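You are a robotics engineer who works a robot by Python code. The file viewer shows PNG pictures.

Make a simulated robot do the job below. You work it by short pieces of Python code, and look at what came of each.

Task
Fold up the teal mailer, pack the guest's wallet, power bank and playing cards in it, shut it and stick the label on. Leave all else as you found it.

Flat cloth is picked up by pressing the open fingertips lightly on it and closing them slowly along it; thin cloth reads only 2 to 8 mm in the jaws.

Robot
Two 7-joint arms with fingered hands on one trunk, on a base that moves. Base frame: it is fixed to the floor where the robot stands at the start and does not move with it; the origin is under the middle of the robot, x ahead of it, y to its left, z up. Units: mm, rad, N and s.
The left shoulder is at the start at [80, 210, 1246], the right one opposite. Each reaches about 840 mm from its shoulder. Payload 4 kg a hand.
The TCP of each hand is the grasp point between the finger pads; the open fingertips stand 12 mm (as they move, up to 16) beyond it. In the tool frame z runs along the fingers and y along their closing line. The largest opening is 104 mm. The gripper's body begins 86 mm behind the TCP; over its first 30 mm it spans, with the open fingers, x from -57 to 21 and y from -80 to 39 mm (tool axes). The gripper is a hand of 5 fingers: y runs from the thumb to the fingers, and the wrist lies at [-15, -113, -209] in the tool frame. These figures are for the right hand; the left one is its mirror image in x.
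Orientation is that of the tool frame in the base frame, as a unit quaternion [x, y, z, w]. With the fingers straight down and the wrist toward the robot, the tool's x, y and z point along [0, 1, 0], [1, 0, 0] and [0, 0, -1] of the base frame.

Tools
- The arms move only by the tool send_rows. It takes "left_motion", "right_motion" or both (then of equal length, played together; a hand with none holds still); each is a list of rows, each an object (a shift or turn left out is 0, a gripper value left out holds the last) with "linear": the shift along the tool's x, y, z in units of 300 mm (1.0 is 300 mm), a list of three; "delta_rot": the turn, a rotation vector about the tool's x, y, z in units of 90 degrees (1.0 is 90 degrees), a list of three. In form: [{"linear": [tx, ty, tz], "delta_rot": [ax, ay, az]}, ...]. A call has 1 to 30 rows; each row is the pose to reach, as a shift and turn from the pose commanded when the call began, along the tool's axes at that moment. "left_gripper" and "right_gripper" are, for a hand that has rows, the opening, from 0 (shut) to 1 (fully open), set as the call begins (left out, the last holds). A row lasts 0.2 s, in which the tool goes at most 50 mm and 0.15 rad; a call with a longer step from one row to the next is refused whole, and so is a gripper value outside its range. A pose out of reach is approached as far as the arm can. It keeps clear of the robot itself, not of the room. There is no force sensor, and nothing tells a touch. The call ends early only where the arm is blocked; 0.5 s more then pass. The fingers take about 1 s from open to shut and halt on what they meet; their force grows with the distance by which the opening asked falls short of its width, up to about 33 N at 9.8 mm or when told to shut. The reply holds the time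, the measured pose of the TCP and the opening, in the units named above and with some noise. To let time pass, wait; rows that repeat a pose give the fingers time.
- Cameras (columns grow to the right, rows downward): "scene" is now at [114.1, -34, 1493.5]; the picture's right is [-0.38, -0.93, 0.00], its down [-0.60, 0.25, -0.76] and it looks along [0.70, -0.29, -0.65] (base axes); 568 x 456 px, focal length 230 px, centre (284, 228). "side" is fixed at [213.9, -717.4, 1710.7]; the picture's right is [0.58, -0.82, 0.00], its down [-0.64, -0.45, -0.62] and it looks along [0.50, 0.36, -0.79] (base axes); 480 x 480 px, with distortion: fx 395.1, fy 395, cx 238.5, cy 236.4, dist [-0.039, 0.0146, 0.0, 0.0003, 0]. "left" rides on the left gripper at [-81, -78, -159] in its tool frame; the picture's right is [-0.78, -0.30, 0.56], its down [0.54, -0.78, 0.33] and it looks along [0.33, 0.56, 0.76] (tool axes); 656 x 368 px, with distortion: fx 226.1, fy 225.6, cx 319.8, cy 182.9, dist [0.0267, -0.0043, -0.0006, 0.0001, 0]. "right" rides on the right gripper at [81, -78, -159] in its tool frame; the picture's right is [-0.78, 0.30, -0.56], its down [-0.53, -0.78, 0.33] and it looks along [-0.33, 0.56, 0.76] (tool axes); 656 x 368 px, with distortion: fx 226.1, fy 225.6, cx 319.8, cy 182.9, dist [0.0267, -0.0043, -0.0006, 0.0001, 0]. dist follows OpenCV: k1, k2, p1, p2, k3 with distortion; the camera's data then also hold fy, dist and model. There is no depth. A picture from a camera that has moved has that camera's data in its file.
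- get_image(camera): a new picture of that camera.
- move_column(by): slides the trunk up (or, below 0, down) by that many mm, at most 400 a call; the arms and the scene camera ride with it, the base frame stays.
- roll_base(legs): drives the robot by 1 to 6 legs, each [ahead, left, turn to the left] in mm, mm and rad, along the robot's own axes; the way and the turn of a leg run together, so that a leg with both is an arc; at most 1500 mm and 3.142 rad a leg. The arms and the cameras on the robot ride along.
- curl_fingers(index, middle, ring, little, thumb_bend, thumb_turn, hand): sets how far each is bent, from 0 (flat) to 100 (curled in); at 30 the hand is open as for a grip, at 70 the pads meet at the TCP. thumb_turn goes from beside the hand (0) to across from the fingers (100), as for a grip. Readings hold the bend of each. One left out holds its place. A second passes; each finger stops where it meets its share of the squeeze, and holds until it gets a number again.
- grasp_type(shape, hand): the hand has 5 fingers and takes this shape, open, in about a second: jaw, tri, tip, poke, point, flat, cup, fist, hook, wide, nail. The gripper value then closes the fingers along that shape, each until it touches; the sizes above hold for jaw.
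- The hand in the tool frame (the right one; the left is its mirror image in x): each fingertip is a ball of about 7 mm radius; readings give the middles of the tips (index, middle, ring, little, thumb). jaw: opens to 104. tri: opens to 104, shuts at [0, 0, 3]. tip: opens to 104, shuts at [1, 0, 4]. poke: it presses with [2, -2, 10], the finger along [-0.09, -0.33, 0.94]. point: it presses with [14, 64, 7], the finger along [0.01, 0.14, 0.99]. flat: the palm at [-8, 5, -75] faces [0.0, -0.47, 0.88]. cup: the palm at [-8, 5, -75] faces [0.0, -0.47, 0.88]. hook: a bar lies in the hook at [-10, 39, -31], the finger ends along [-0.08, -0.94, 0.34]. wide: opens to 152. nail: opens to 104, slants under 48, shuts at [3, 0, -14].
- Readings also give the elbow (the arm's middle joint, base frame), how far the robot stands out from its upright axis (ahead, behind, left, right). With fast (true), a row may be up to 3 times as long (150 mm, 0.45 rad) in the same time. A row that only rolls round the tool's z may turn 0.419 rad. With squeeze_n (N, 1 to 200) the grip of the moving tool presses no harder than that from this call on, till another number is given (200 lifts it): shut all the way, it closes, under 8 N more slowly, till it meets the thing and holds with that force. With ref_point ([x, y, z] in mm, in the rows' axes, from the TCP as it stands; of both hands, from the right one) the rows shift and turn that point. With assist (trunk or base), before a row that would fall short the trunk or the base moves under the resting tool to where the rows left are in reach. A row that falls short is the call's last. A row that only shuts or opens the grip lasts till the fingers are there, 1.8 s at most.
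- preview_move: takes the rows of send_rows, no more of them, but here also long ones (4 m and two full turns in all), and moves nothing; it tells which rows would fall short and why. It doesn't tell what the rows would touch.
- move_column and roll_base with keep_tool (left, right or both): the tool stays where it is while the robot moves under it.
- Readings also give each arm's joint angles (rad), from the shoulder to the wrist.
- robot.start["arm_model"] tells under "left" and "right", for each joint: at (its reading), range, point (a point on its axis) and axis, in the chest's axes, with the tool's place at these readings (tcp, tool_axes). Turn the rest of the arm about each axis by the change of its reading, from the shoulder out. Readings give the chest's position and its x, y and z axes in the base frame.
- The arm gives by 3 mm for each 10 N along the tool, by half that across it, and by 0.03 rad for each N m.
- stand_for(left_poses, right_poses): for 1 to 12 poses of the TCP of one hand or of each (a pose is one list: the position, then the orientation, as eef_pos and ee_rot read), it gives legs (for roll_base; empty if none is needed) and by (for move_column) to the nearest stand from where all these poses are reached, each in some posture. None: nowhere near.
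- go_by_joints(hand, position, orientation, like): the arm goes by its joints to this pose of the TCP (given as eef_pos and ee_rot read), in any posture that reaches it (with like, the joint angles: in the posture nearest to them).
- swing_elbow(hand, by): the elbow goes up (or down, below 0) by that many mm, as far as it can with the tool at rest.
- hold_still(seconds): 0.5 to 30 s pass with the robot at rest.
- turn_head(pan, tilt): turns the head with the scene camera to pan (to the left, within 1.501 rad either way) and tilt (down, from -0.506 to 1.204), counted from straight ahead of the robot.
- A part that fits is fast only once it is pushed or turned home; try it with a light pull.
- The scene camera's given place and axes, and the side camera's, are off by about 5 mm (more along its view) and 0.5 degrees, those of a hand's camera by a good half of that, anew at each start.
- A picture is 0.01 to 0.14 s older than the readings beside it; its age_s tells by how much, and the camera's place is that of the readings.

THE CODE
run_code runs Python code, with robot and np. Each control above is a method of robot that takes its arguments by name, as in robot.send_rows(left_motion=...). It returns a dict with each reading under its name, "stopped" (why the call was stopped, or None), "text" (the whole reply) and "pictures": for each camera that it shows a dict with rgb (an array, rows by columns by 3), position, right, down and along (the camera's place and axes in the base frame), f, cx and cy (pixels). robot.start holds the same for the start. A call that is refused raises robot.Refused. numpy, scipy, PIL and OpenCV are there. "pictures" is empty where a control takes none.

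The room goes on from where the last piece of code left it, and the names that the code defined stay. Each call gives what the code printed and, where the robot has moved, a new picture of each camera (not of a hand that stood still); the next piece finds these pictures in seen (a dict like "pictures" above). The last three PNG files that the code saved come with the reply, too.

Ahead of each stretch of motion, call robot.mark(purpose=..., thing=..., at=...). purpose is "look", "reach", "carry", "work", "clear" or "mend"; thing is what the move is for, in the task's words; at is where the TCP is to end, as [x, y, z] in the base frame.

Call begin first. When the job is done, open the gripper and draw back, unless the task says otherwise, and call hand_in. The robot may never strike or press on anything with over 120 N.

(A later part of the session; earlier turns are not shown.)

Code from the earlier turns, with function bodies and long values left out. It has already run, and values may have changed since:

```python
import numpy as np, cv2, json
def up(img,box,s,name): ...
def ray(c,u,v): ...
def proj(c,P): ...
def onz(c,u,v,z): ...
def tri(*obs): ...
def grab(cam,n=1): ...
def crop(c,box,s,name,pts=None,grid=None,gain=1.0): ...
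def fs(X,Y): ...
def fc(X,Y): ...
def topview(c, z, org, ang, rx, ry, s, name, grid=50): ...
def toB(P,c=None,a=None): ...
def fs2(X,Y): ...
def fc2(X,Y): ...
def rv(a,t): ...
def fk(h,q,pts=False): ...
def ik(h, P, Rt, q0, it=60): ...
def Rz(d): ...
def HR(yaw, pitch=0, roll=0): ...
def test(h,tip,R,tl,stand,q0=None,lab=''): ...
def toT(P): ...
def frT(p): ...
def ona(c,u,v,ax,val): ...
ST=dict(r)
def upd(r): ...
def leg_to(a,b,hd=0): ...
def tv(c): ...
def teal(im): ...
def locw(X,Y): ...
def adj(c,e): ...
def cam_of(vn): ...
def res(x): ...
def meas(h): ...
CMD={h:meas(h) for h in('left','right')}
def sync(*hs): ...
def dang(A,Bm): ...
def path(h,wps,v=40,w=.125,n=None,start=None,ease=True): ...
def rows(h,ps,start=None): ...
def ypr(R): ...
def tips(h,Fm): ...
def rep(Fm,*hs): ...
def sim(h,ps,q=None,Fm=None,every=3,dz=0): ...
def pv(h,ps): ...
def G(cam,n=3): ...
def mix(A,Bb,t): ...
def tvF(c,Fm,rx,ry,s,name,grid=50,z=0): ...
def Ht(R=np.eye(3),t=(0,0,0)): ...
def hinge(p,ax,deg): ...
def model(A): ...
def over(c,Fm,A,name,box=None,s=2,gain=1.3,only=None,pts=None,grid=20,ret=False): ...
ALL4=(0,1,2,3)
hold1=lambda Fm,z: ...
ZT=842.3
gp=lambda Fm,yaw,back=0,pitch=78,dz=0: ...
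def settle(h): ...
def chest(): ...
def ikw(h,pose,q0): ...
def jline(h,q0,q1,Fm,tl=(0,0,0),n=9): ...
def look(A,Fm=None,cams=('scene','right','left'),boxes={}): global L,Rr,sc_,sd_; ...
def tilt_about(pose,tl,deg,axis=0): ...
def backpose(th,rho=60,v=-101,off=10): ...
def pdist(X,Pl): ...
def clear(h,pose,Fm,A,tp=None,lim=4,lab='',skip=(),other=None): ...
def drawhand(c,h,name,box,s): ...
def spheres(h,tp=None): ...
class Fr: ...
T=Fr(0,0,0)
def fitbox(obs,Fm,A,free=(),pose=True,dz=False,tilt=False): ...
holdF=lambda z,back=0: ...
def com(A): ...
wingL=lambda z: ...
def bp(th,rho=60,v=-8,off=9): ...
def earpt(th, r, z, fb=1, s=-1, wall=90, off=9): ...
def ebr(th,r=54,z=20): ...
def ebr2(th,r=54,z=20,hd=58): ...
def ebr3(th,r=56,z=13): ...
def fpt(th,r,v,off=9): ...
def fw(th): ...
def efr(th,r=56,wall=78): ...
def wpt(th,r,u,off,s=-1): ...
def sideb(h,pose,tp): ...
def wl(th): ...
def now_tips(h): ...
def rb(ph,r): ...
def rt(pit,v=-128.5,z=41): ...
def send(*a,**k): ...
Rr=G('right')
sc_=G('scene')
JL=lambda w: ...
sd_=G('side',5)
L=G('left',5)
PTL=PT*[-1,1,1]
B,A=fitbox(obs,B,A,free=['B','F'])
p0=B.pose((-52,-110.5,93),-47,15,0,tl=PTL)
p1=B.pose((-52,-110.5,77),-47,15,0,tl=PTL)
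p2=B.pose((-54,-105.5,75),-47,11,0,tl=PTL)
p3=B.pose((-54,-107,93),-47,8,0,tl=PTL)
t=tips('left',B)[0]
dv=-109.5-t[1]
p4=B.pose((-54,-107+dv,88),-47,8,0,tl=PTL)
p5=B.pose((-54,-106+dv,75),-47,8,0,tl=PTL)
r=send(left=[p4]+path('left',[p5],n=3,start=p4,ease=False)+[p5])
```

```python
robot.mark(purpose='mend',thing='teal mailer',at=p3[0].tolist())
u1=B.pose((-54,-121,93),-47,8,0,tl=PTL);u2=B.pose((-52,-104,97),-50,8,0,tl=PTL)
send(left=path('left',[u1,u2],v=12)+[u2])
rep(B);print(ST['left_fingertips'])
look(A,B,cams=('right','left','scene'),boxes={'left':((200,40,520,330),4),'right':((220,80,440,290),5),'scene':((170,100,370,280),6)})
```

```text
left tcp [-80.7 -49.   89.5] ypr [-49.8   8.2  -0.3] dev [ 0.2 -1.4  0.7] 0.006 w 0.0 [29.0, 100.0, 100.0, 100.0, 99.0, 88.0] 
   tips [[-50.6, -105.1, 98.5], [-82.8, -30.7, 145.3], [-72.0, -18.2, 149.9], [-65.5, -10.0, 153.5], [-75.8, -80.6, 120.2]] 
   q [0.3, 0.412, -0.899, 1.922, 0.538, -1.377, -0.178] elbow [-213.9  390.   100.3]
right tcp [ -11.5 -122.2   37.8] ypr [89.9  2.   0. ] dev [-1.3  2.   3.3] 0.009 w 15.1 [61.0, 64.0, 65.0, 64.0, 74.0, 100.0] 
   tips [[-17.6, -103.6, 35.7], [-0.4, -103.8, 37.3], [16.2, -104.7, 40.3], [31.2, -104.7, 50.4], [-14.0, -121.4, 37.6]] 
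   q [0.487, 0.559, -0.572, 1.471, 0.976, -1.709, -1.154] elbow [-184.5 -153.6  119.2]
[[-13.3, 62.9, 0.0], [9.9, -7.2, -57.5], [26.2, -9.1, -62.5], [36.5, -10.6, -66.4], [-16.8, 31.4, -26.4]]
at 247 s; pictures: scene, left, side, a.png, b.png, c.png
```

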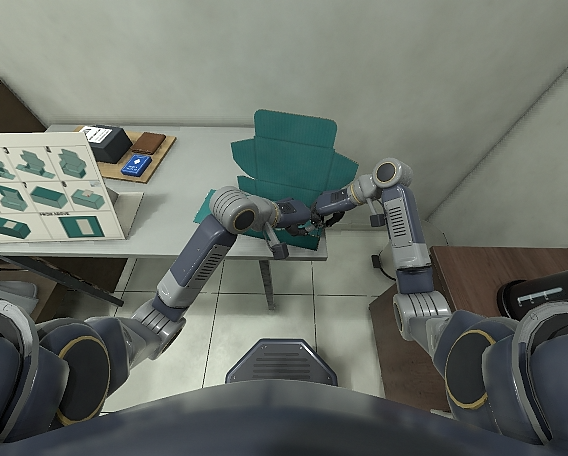

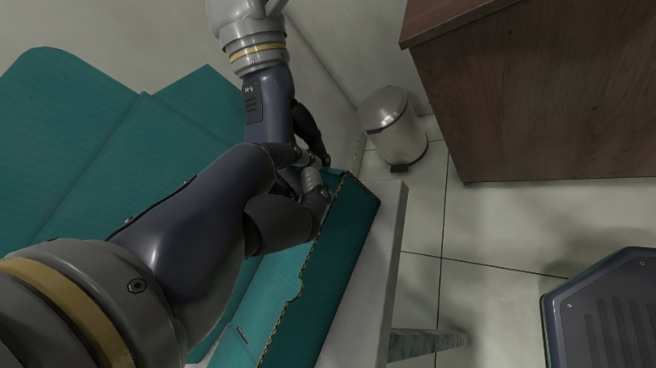

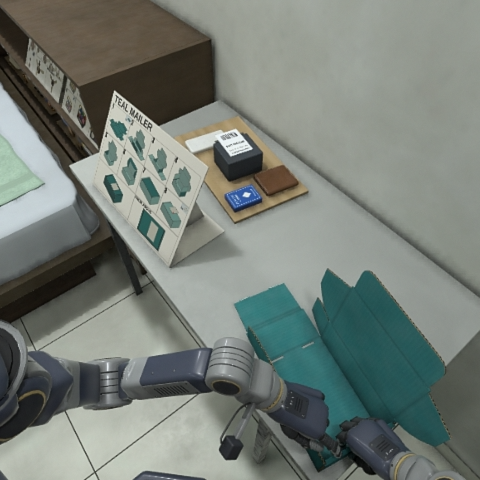

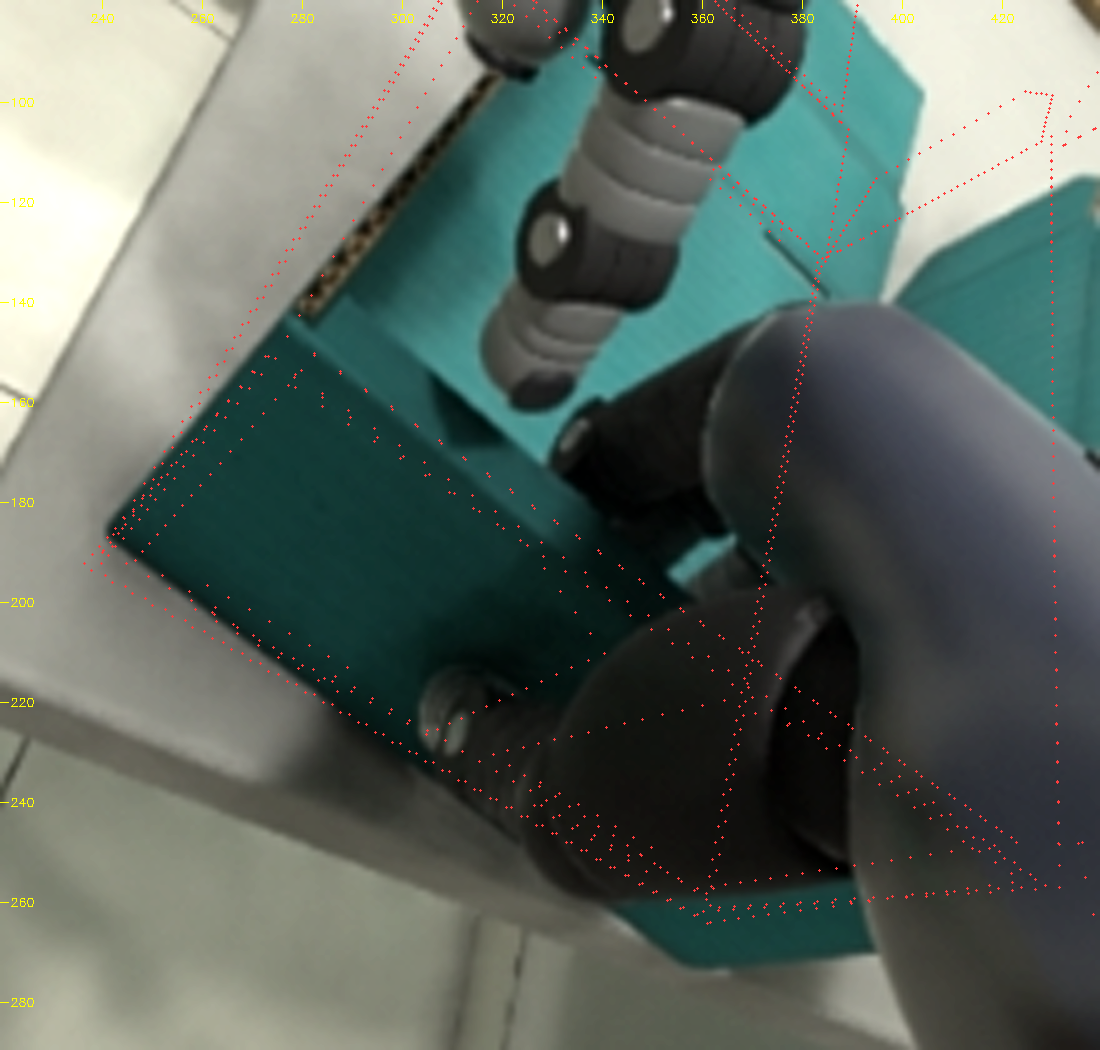

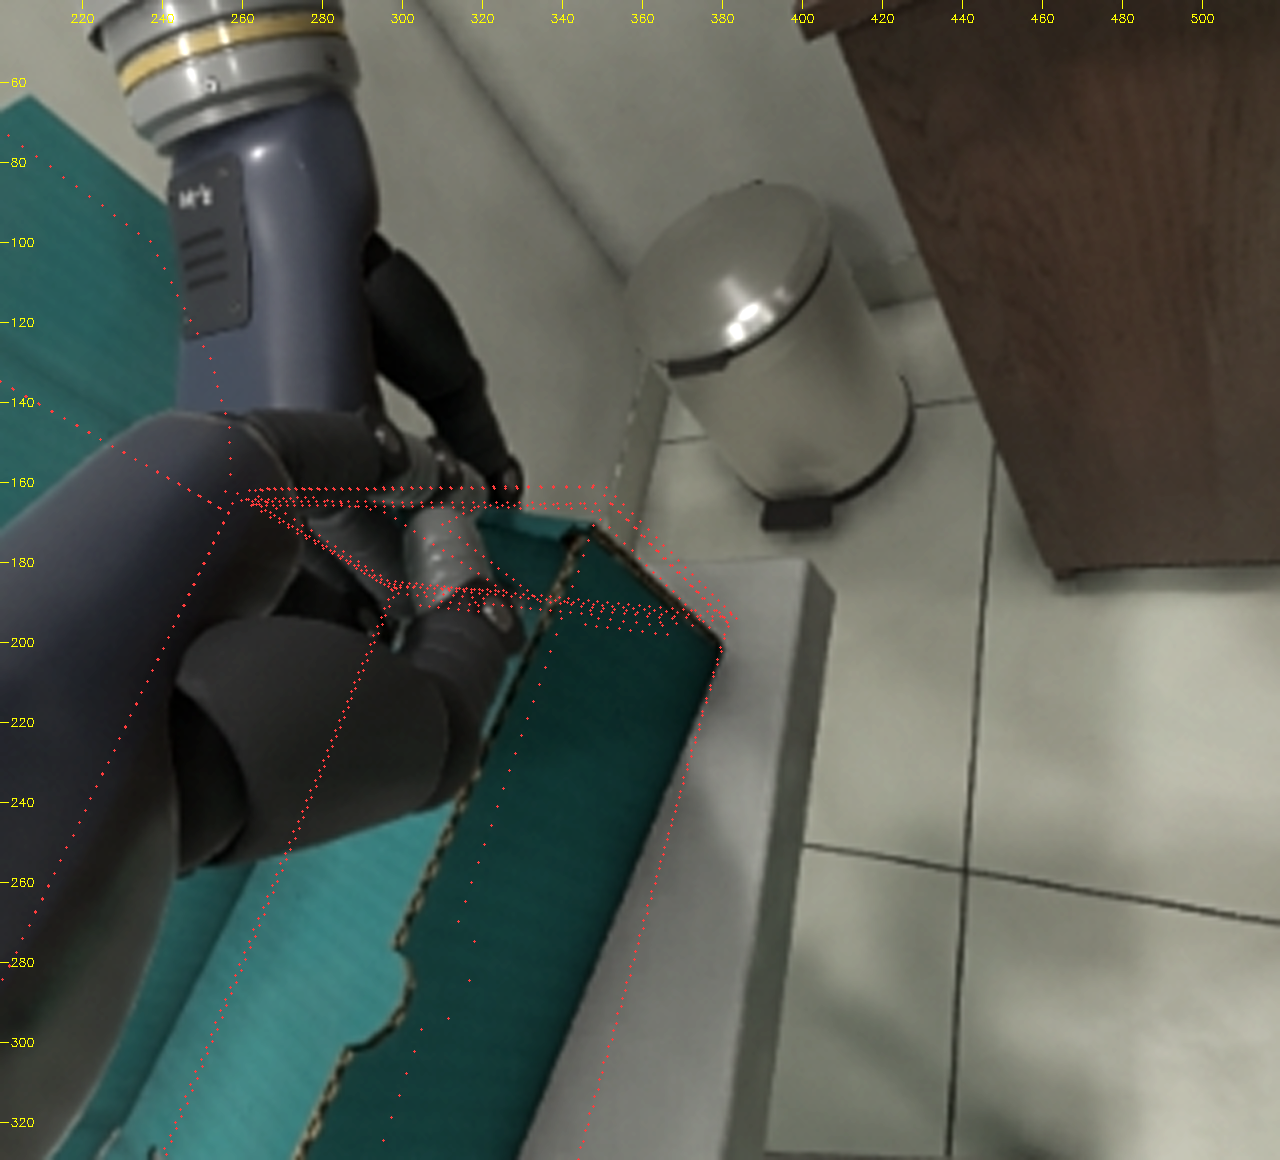

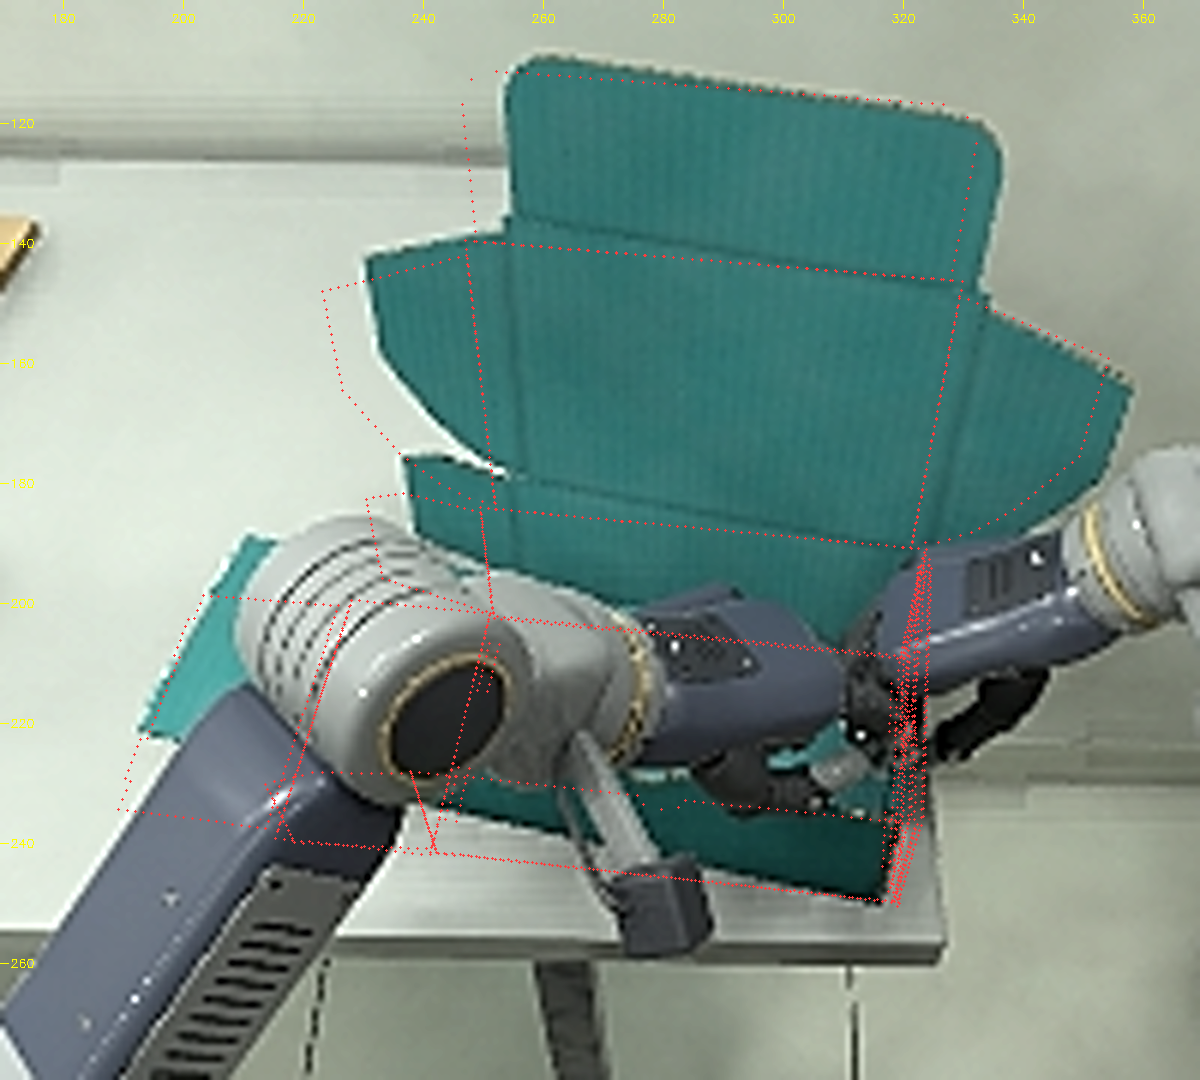

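```python
obs=[(Rr,(241.5,186),'base',0),(Rr,(357,272.5),'base',1),(Rr,(379,132.5),'slotL1',ALL4),(L,(379,201),'base',0),(sc_,(192.5,221.5),'iL',1),(sc_,(211,188.7),'iL',10),(L,(207,63.5),'fR',5),(L,(347,171.5),'F',1),(Rr,(280,141),'F',1),(sc_,(230,143),'fL',5),(sc_,(358,164),'fR',5)]
B,A=fitbox(obs,B,A,free=['B','F'])
print(tips('right',B).round(1),tips('left',B)[0])
for c,uv in((Rr,(289.5,138.5)),(Rr,(306,153.5)),(Rr,(330,174)),(Rr,(276,143)),(Rr,(300,163.5)),(Rr,(330,188)),(L,(340,174)),(L,(348,170))): print(B.l(onz(c,*uv,ZT+80)).round(1))
# left fingertip as the right camera sees it
over(Rr,B,A,'a.png',box=(260,110,380,210),s=9,pts=[B.w(tips('left',B)[0])],only=('sR','oR'))
```

```text
Fr(121.3,129.4,-12.8,z-0.0,rx0.0,ry0.0) {'B': 85.1, 'F': 88.9} res [1.0, -0.8, 1.9, -1.2, 0.2, -0.2, 1.7, -0.8, -0.1, 0.2, -0.6, 0.3, -0.9, -2.8, 0.6, 0.4, 0.0, 0.5, 0.1, -1.1, 0.5, -0.9]
[[ -18.2 -106.1   35.8]
 [  -1.1 -104.3   37.3]
 [  15.5 -103.2   40.3]
 [  30.4 -101.5   50.4]
 [ -12.6 -123.4   37.6]] [ -50.9 -111.5   98.5]
[ -73.5 -110.    80. ]
[ -58.4 -110.6   80. ]
[ -35.6 -110.5   80. ]
[ -78.4 -120.8   80. ]
[ -58.1 -121.1   80. ]
[ -30.9 -120.7   80. ]
[ -71.8 -110.3   80. ]
[ -79.  -115.8   80. ]
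at 247 s; pictures: a.png
```

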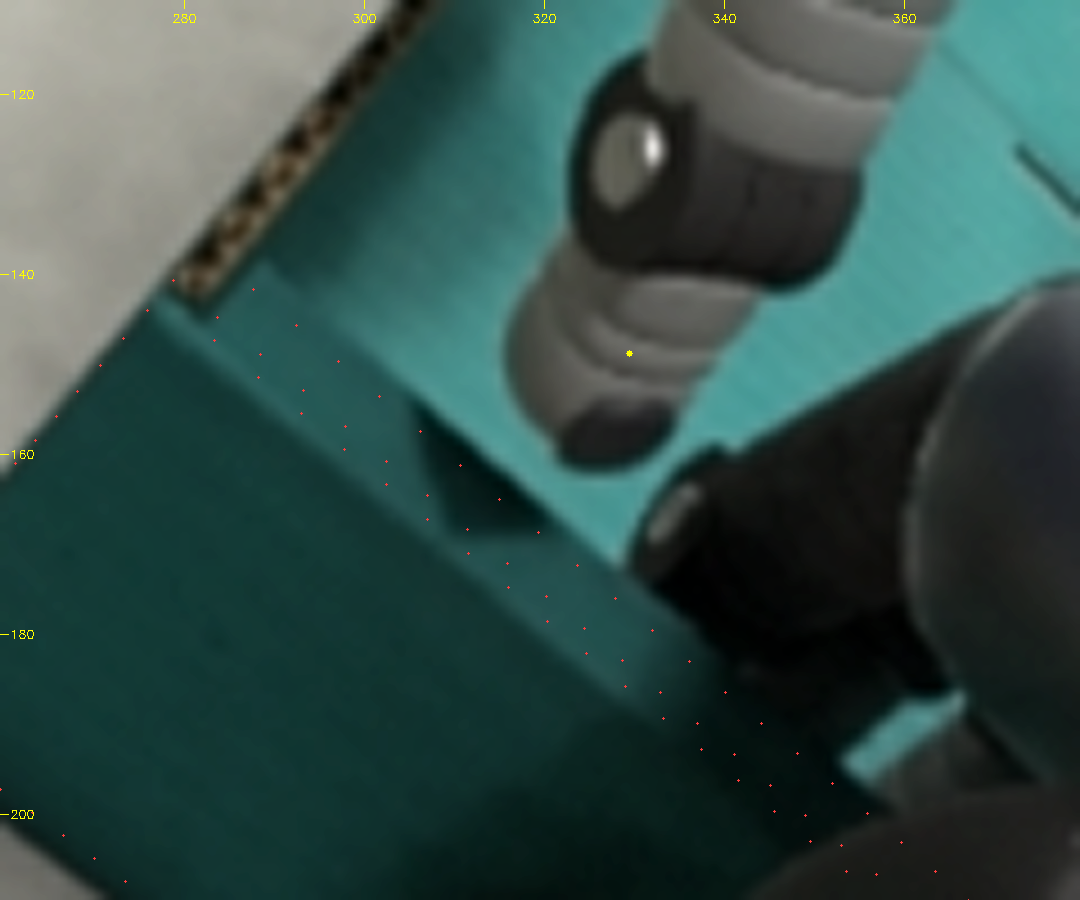

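```python
P0,R0_=CMD['left']
def sh(d): return (P0+B.R@np.array(d,float),R0_)
robot.mark(purpose='work',thing='teal mailer',at=sh([-1,3,-24])[0].tolist())
r=send(left=[sh([-1,1,-6]),sh([-1,1,-11]),sh([-1,1.7,-16]),sh([-1,2.4,-20]),sh([-1,3,-24]),sh([-1,3,-24])])
print([l for l in r['text'].split('\n') if not l.startswith(('left_','right_','chest','robot','stands','head','trunk'))])
rep(B);print(ST['left_fingertips'])
look(A,B,cams=('right','left'),boxes={'left':((250,100,420,260),7),'right':((220,100,420,280),6)})
```

```text
['t: 248.7', "left joints allow a turn about the tool's z of: [3.316, -1.571]"]
left tcp [-85.6 -55.6  71.1] ypr [-42.7   9.7  -0.3] dev [ 3.1 -0.7  6.3] 0.032 w 0.0 [24.0, 100.0, 100.0, 100.0, 99.0, 88.0] 
   tips [[-45.4, -111.7, 85.4], [-91.0, -36.7, 126.5], [-81.9, -22.9, 131.0], [-76.5, -13.9, 134.6], [-77.4, -85.8, 102.5]] 
   q [0.351, 0.323, -0.908, 1.908, 0.52, -1.306, -0.265] elbow [-240.3  384.7   92.6]
right tcp [  -9.  -124.8   34. ] ypr [96.3  1.8 -0.1] dev [-0.5  0.9 -0.5] 0.005 w 14.0 [63.0, 66.0, 66.0, 65.0, 72.0, 100.0] 
   tips [[-18.0, -107.1, 31.0], [-0.3, -107.8, 34.7], [16.5, -106.3, 37.0], [31.3, -103.9, 46.5], [-9.6, -125.8, 32.5]] 
   q [0.489, 0.553, -0.574, 1.47, 0.969, -1.7, -1.157] elbow [-189.  -152.8  114.7]
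[[-14.0, 69.0, -2.6], [9.9, -7.2, -57.5], [26.2, -9.1, -62.5], [36.5, -10.6, -66.4], [-16.8, 31.4, -26.4]]
at 249 s; pictures: scene, right, left, side, a.png, b.png
```

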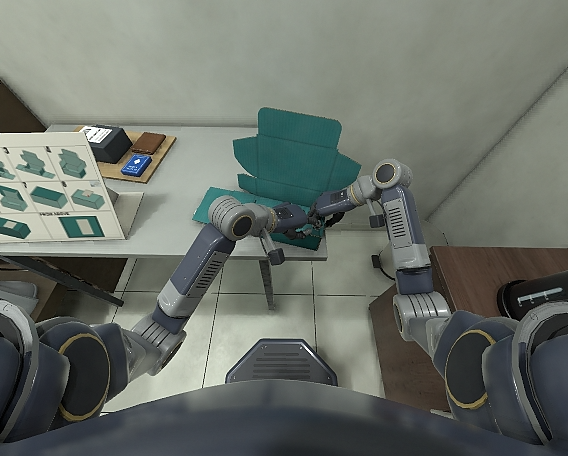

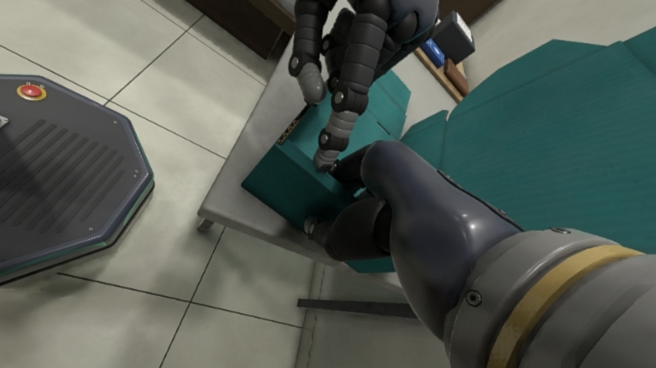

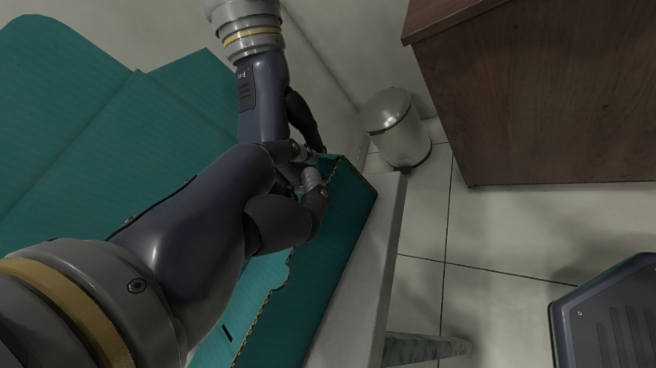

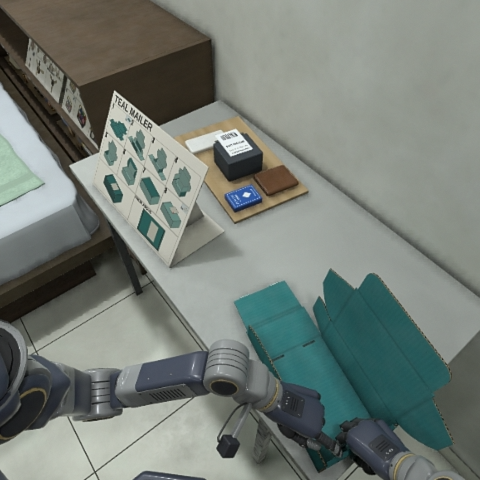

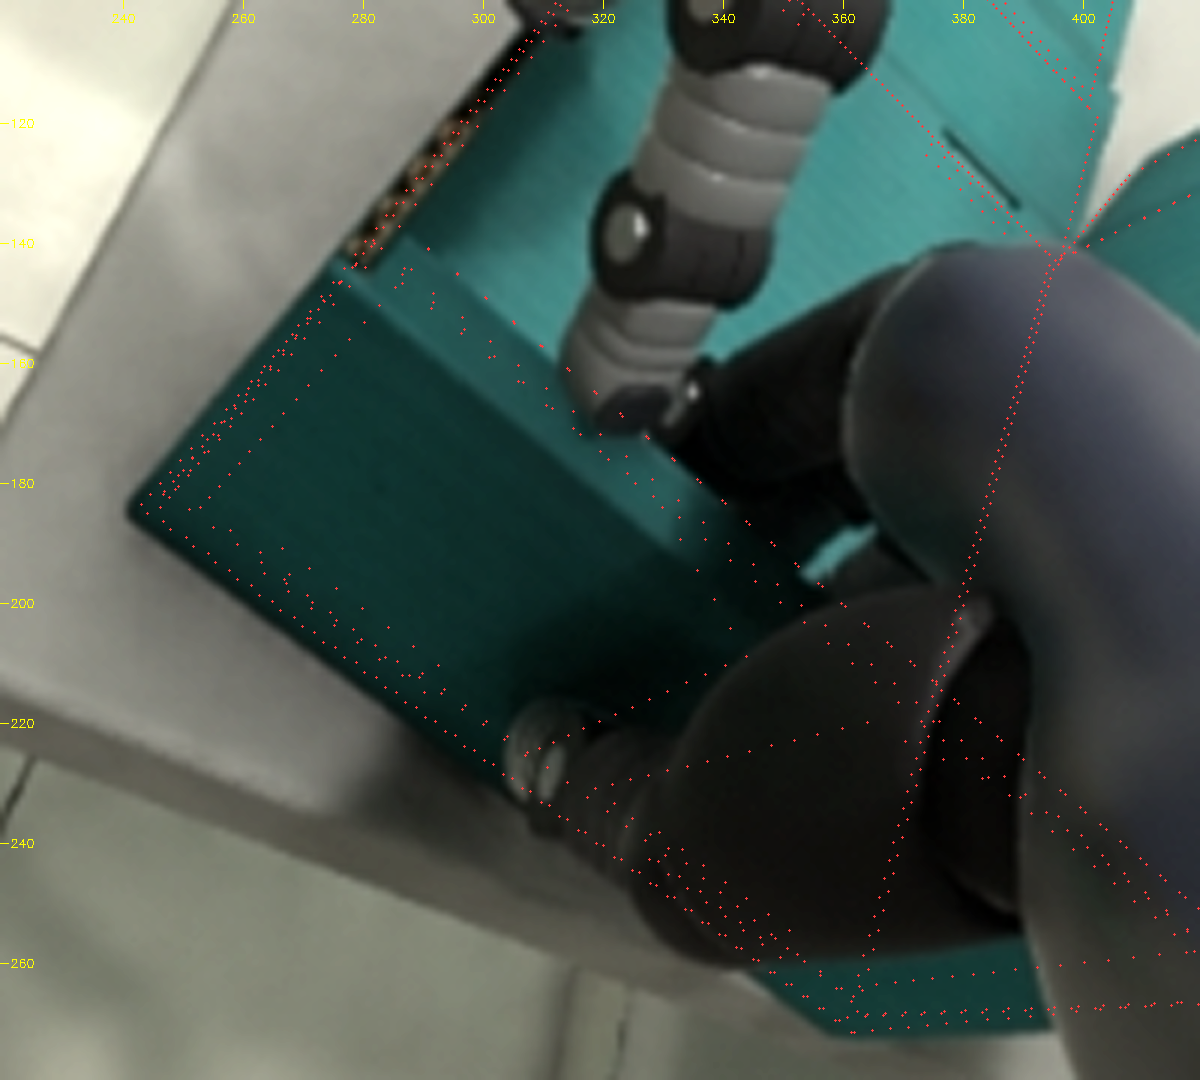

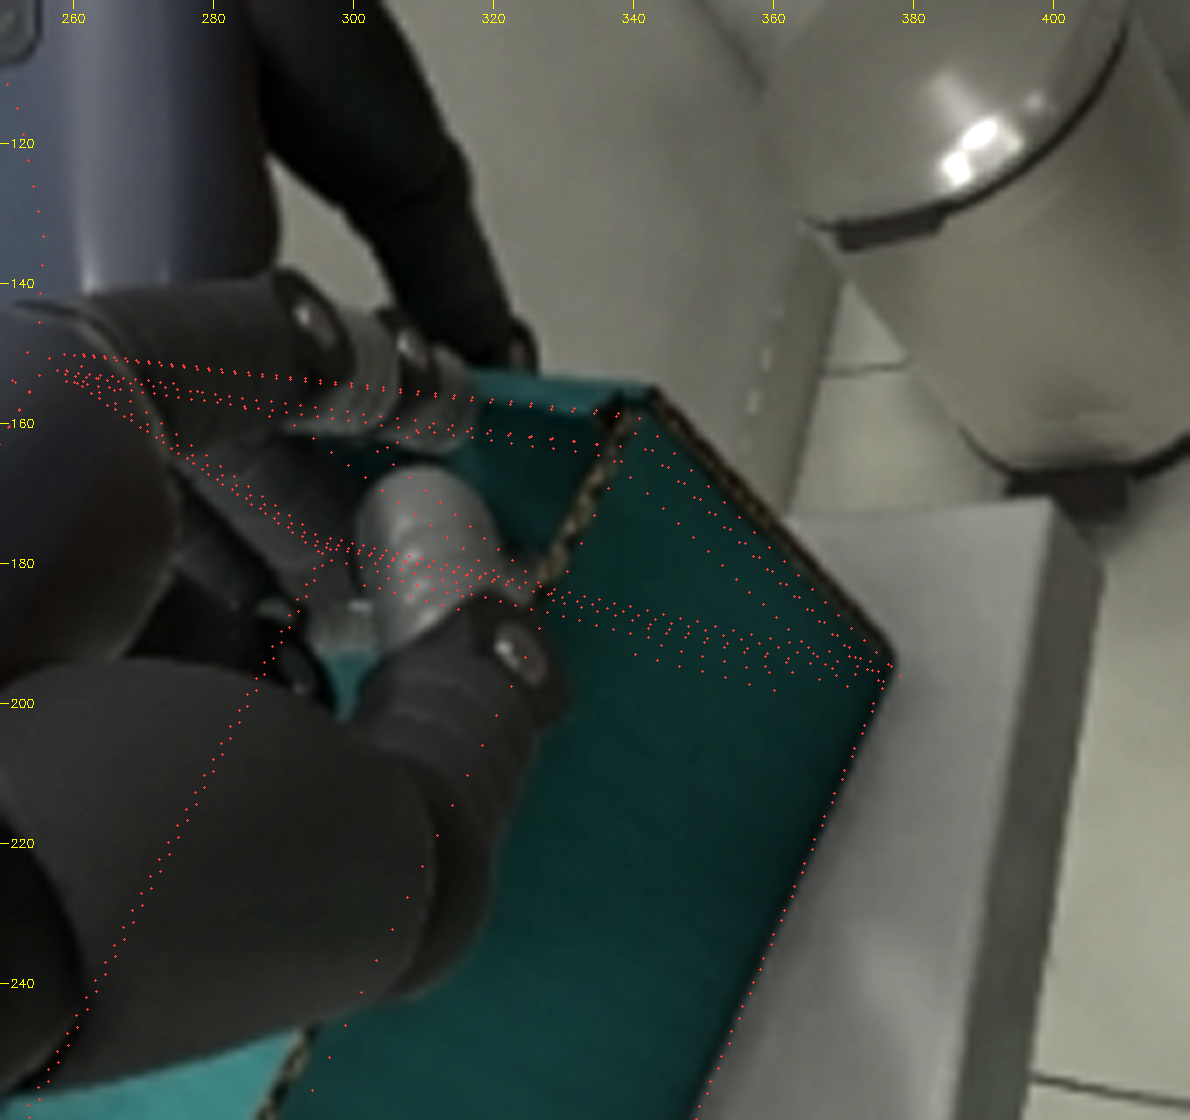

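```python
robot.mark(purpose='clear',thing='teal mailer',at=sh([-4,8,8])[0].tolist())
r=send(left=[sh([-1,3,-24])]*3+[sh([-1,3,-18]),sh([-1,3,-12]),sh([-1,3,-6]),sh([-2,5,2]),sh([-4,8,8])],right=[CMD['right']],rg=0.22)
print([l for l in r['text'].split('\n') if not l.startswith(('left_','right_','chest','robot','stands','head','trunk'))])
rep(B)
look(A,B,cams=('right','left','side'),boxes={'left':((250,100,420,260),7),'right':((220,100,420,280),6),'side':((230,270,460,480),5)})
```

```text
['t: 253.0', "left joints allow a turn about the tool's z of: [3.316, -1.396]", "right joints allow a turn about the tool's z of: [2.094, -2.269]"]
left tcp [-91.  -50.7  98.6] ypr [-43.    8.1  -0.2] dev [ 0.6 -0.8  1.8] 0.007 w 96.0 [29.0, 100.0, 100.0, 100.0, 99.0, 88.0] 
   tips [[-55.2, -103.0, 108.1], [-95.2, -32.9, 154.5], [-86.0, -19.2, 159.1], [-80.5, -10.3, 162.7], [-82.3, -81.6, 129.2]] 
   q [0.339, 0.428, -0.913, 1.953, 0.564, -1.407, -0.173] elbow [-212.2  395.2  101. ]
right tcp [  -9.3 -125.5   35. ] ypr [96.3  1.8 -0.1] dev [-0.8  0.2  0.5] 0.005 w 33.1 [57.0, 57.0, 57.0, 57.0, 57.0, 100.0] 
   tips [[-18.4, -102.0, 31.7], [-0.6, -100.5, 31.7], [15.9, -98.9, 35.7], [29.6, -95.9, 47.3], [-7.1, -150.1, 31.0]] 
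   q [0.49, 0.552, -0.572, 1.477, 0.969, -1.707, -1.154] elbow [-186.4 -154.8  117.6]
at 253 s; pictures: scene, right, left, side, a.png, b.png, c.png
```

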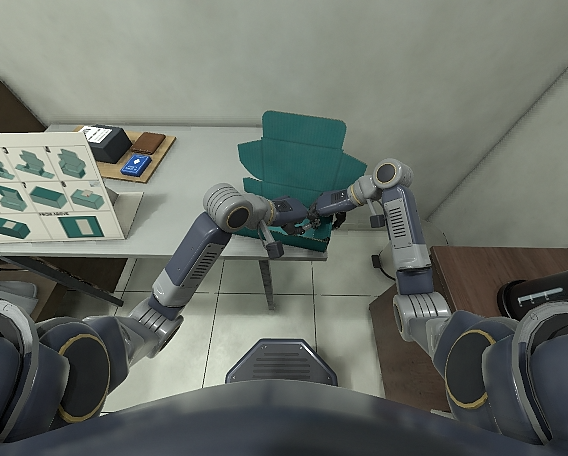

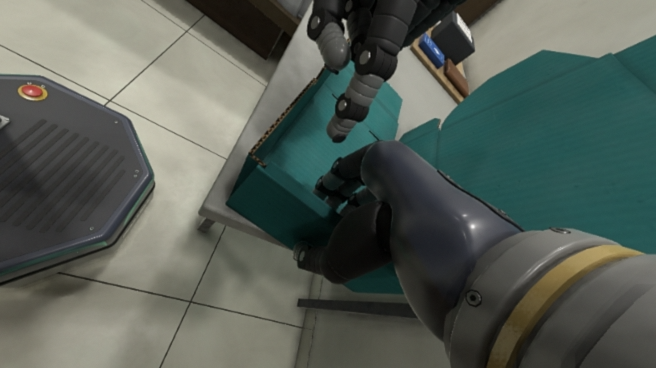

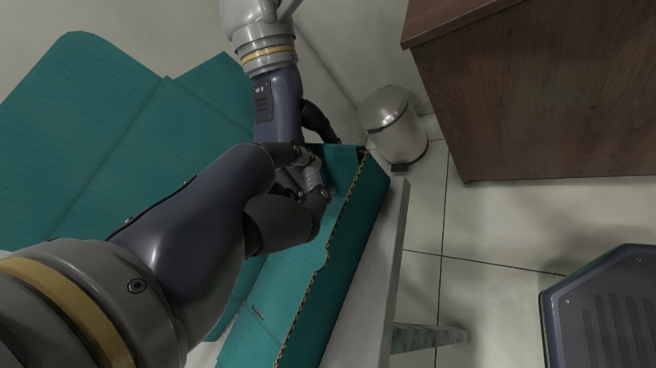

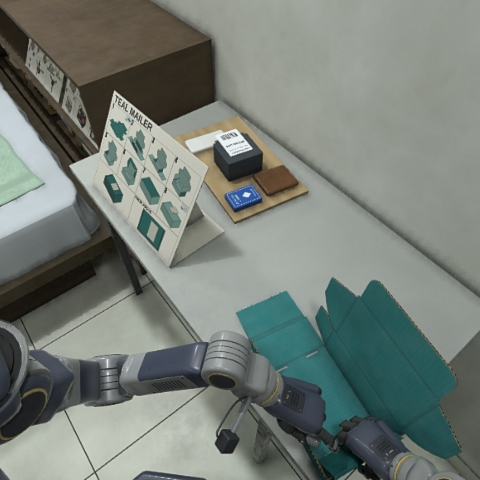

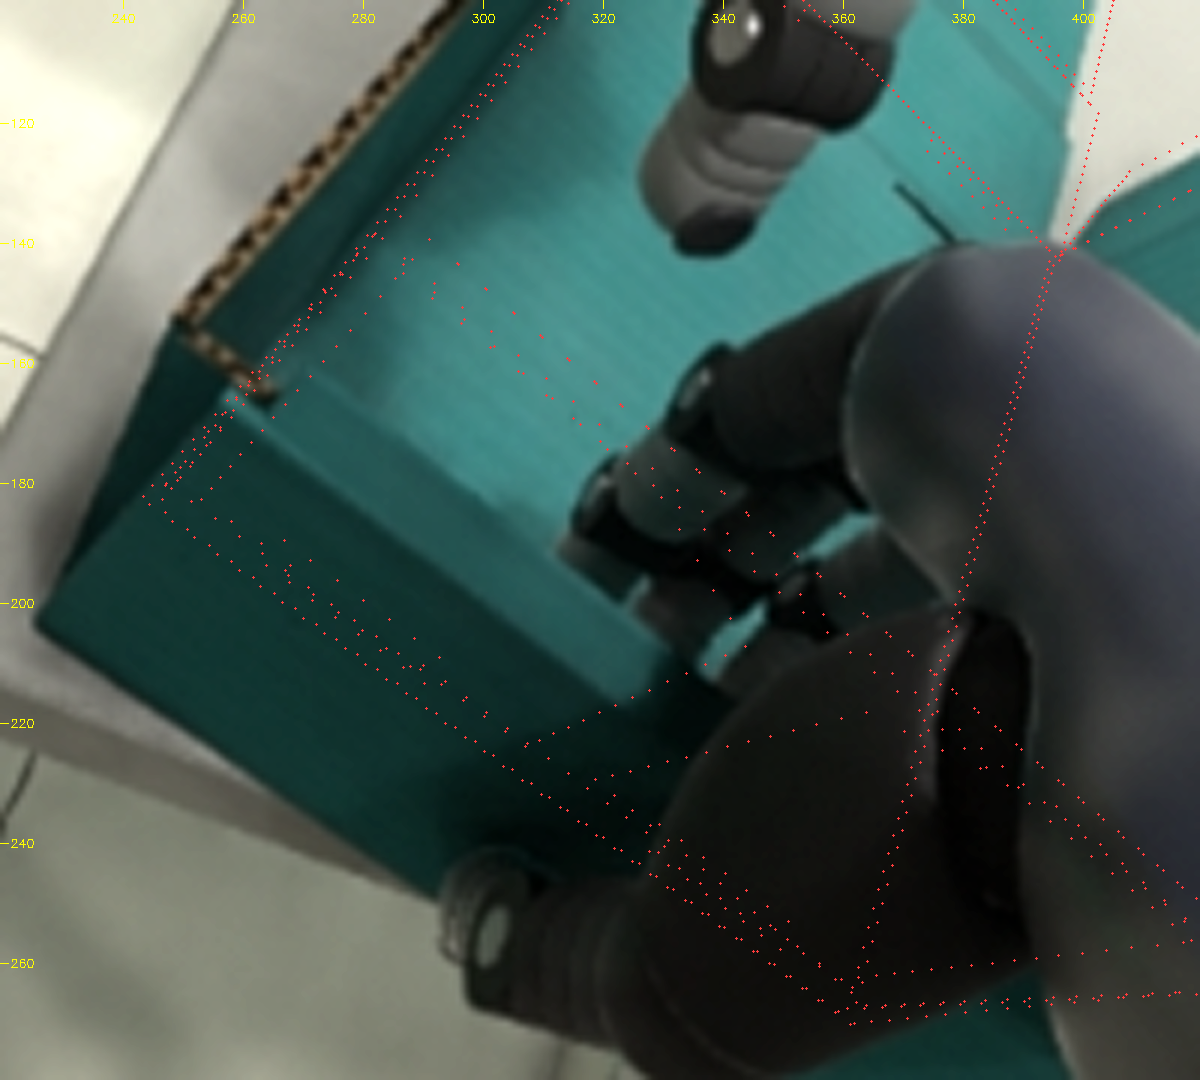

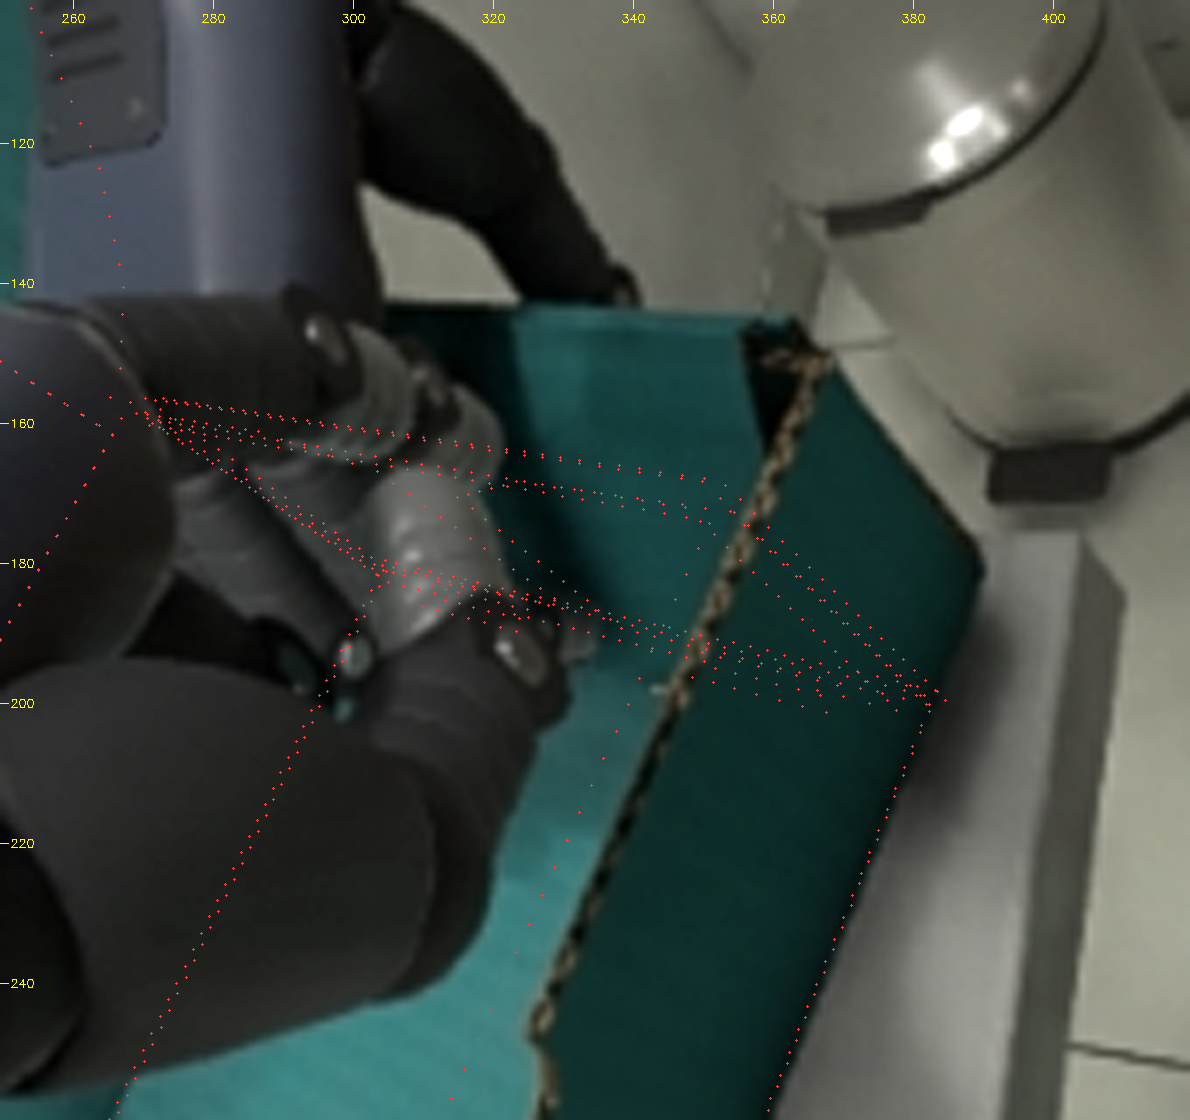

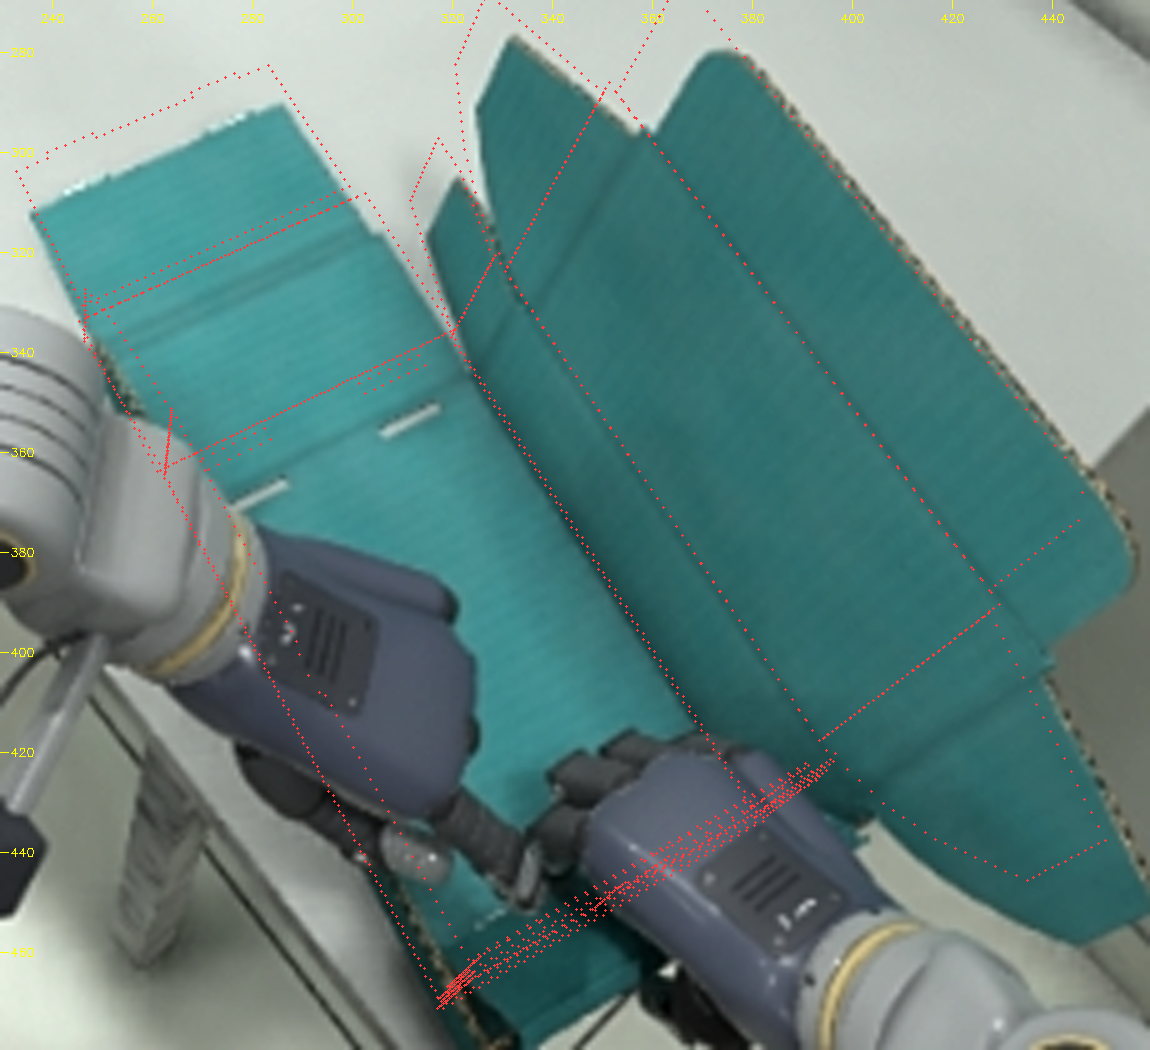

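```python
sc_=G('scene')
obs=[(Rr,(226,203),'base',0),(Rr,(374,135),'slotL1',ALL4),(L,(389,180),'base',0),(sd_,(235.5,312.5),'iL',1),(sd_,(286,290.3),'iL',10),(sd_,(311.5,353.5),'slotL1',ALL4),(sd_,(332.5,277),'fL',5),(sd_,(460,452.5),'fR',5),(Rr,(250,151.5),'F',1),(L,(367,151),'F',1),(sd_,(321,305),'eBL',2)]
B,A=fitbox(obs,Fr(B.a-5,B.b-22,B.phi),{**A,'F':79},free=['B','F','eBL'])
print(tips('right',B).round(1),tips('left',B)[0])
A.update(oR=88,sR=65,iR=88)
over(sc_,B,A,'a.png',box=(170,90,430,330),s=4);over(Rr,B,A,'b.png',box=(180,60,440,320),s=4,gain=2)
print([T.l(B.w(p)).round() for p in model(A)['base']])
```

```text
Fr(113.4,107.4,-12.2,z0.0,rx-0.0,ry0.0) {'B': 85.0, 'F': 82.9, 'eBL': -17.0} res [0.7, -0.3, 2.4, 1.7, 2.4, 1.4, -0.7, 0.2, -0.5, 0.0, 0.3, 0.2, -1.3, 0.1, 0.7, -0.7, 0.9, 1.1, 2.7, 0.2, 0.1, 0.5]
[[ -16.5  -78.6   31.6]
 [   1.3  -77.4   31.7]
 [  17.9  -75.9   35.7]
 [  31.5  -73.1   47.3]
 [  -5.7 -126.9   30.9]] [-53.3 -79.2 108. ]
[array([14.,  9.,  0.]), array([163., -24.,   0.]), array([213., 206.,  -0.]), array([ 63., 238.,  -0.])]
at 253 s; pictures: a.png, b.png
```

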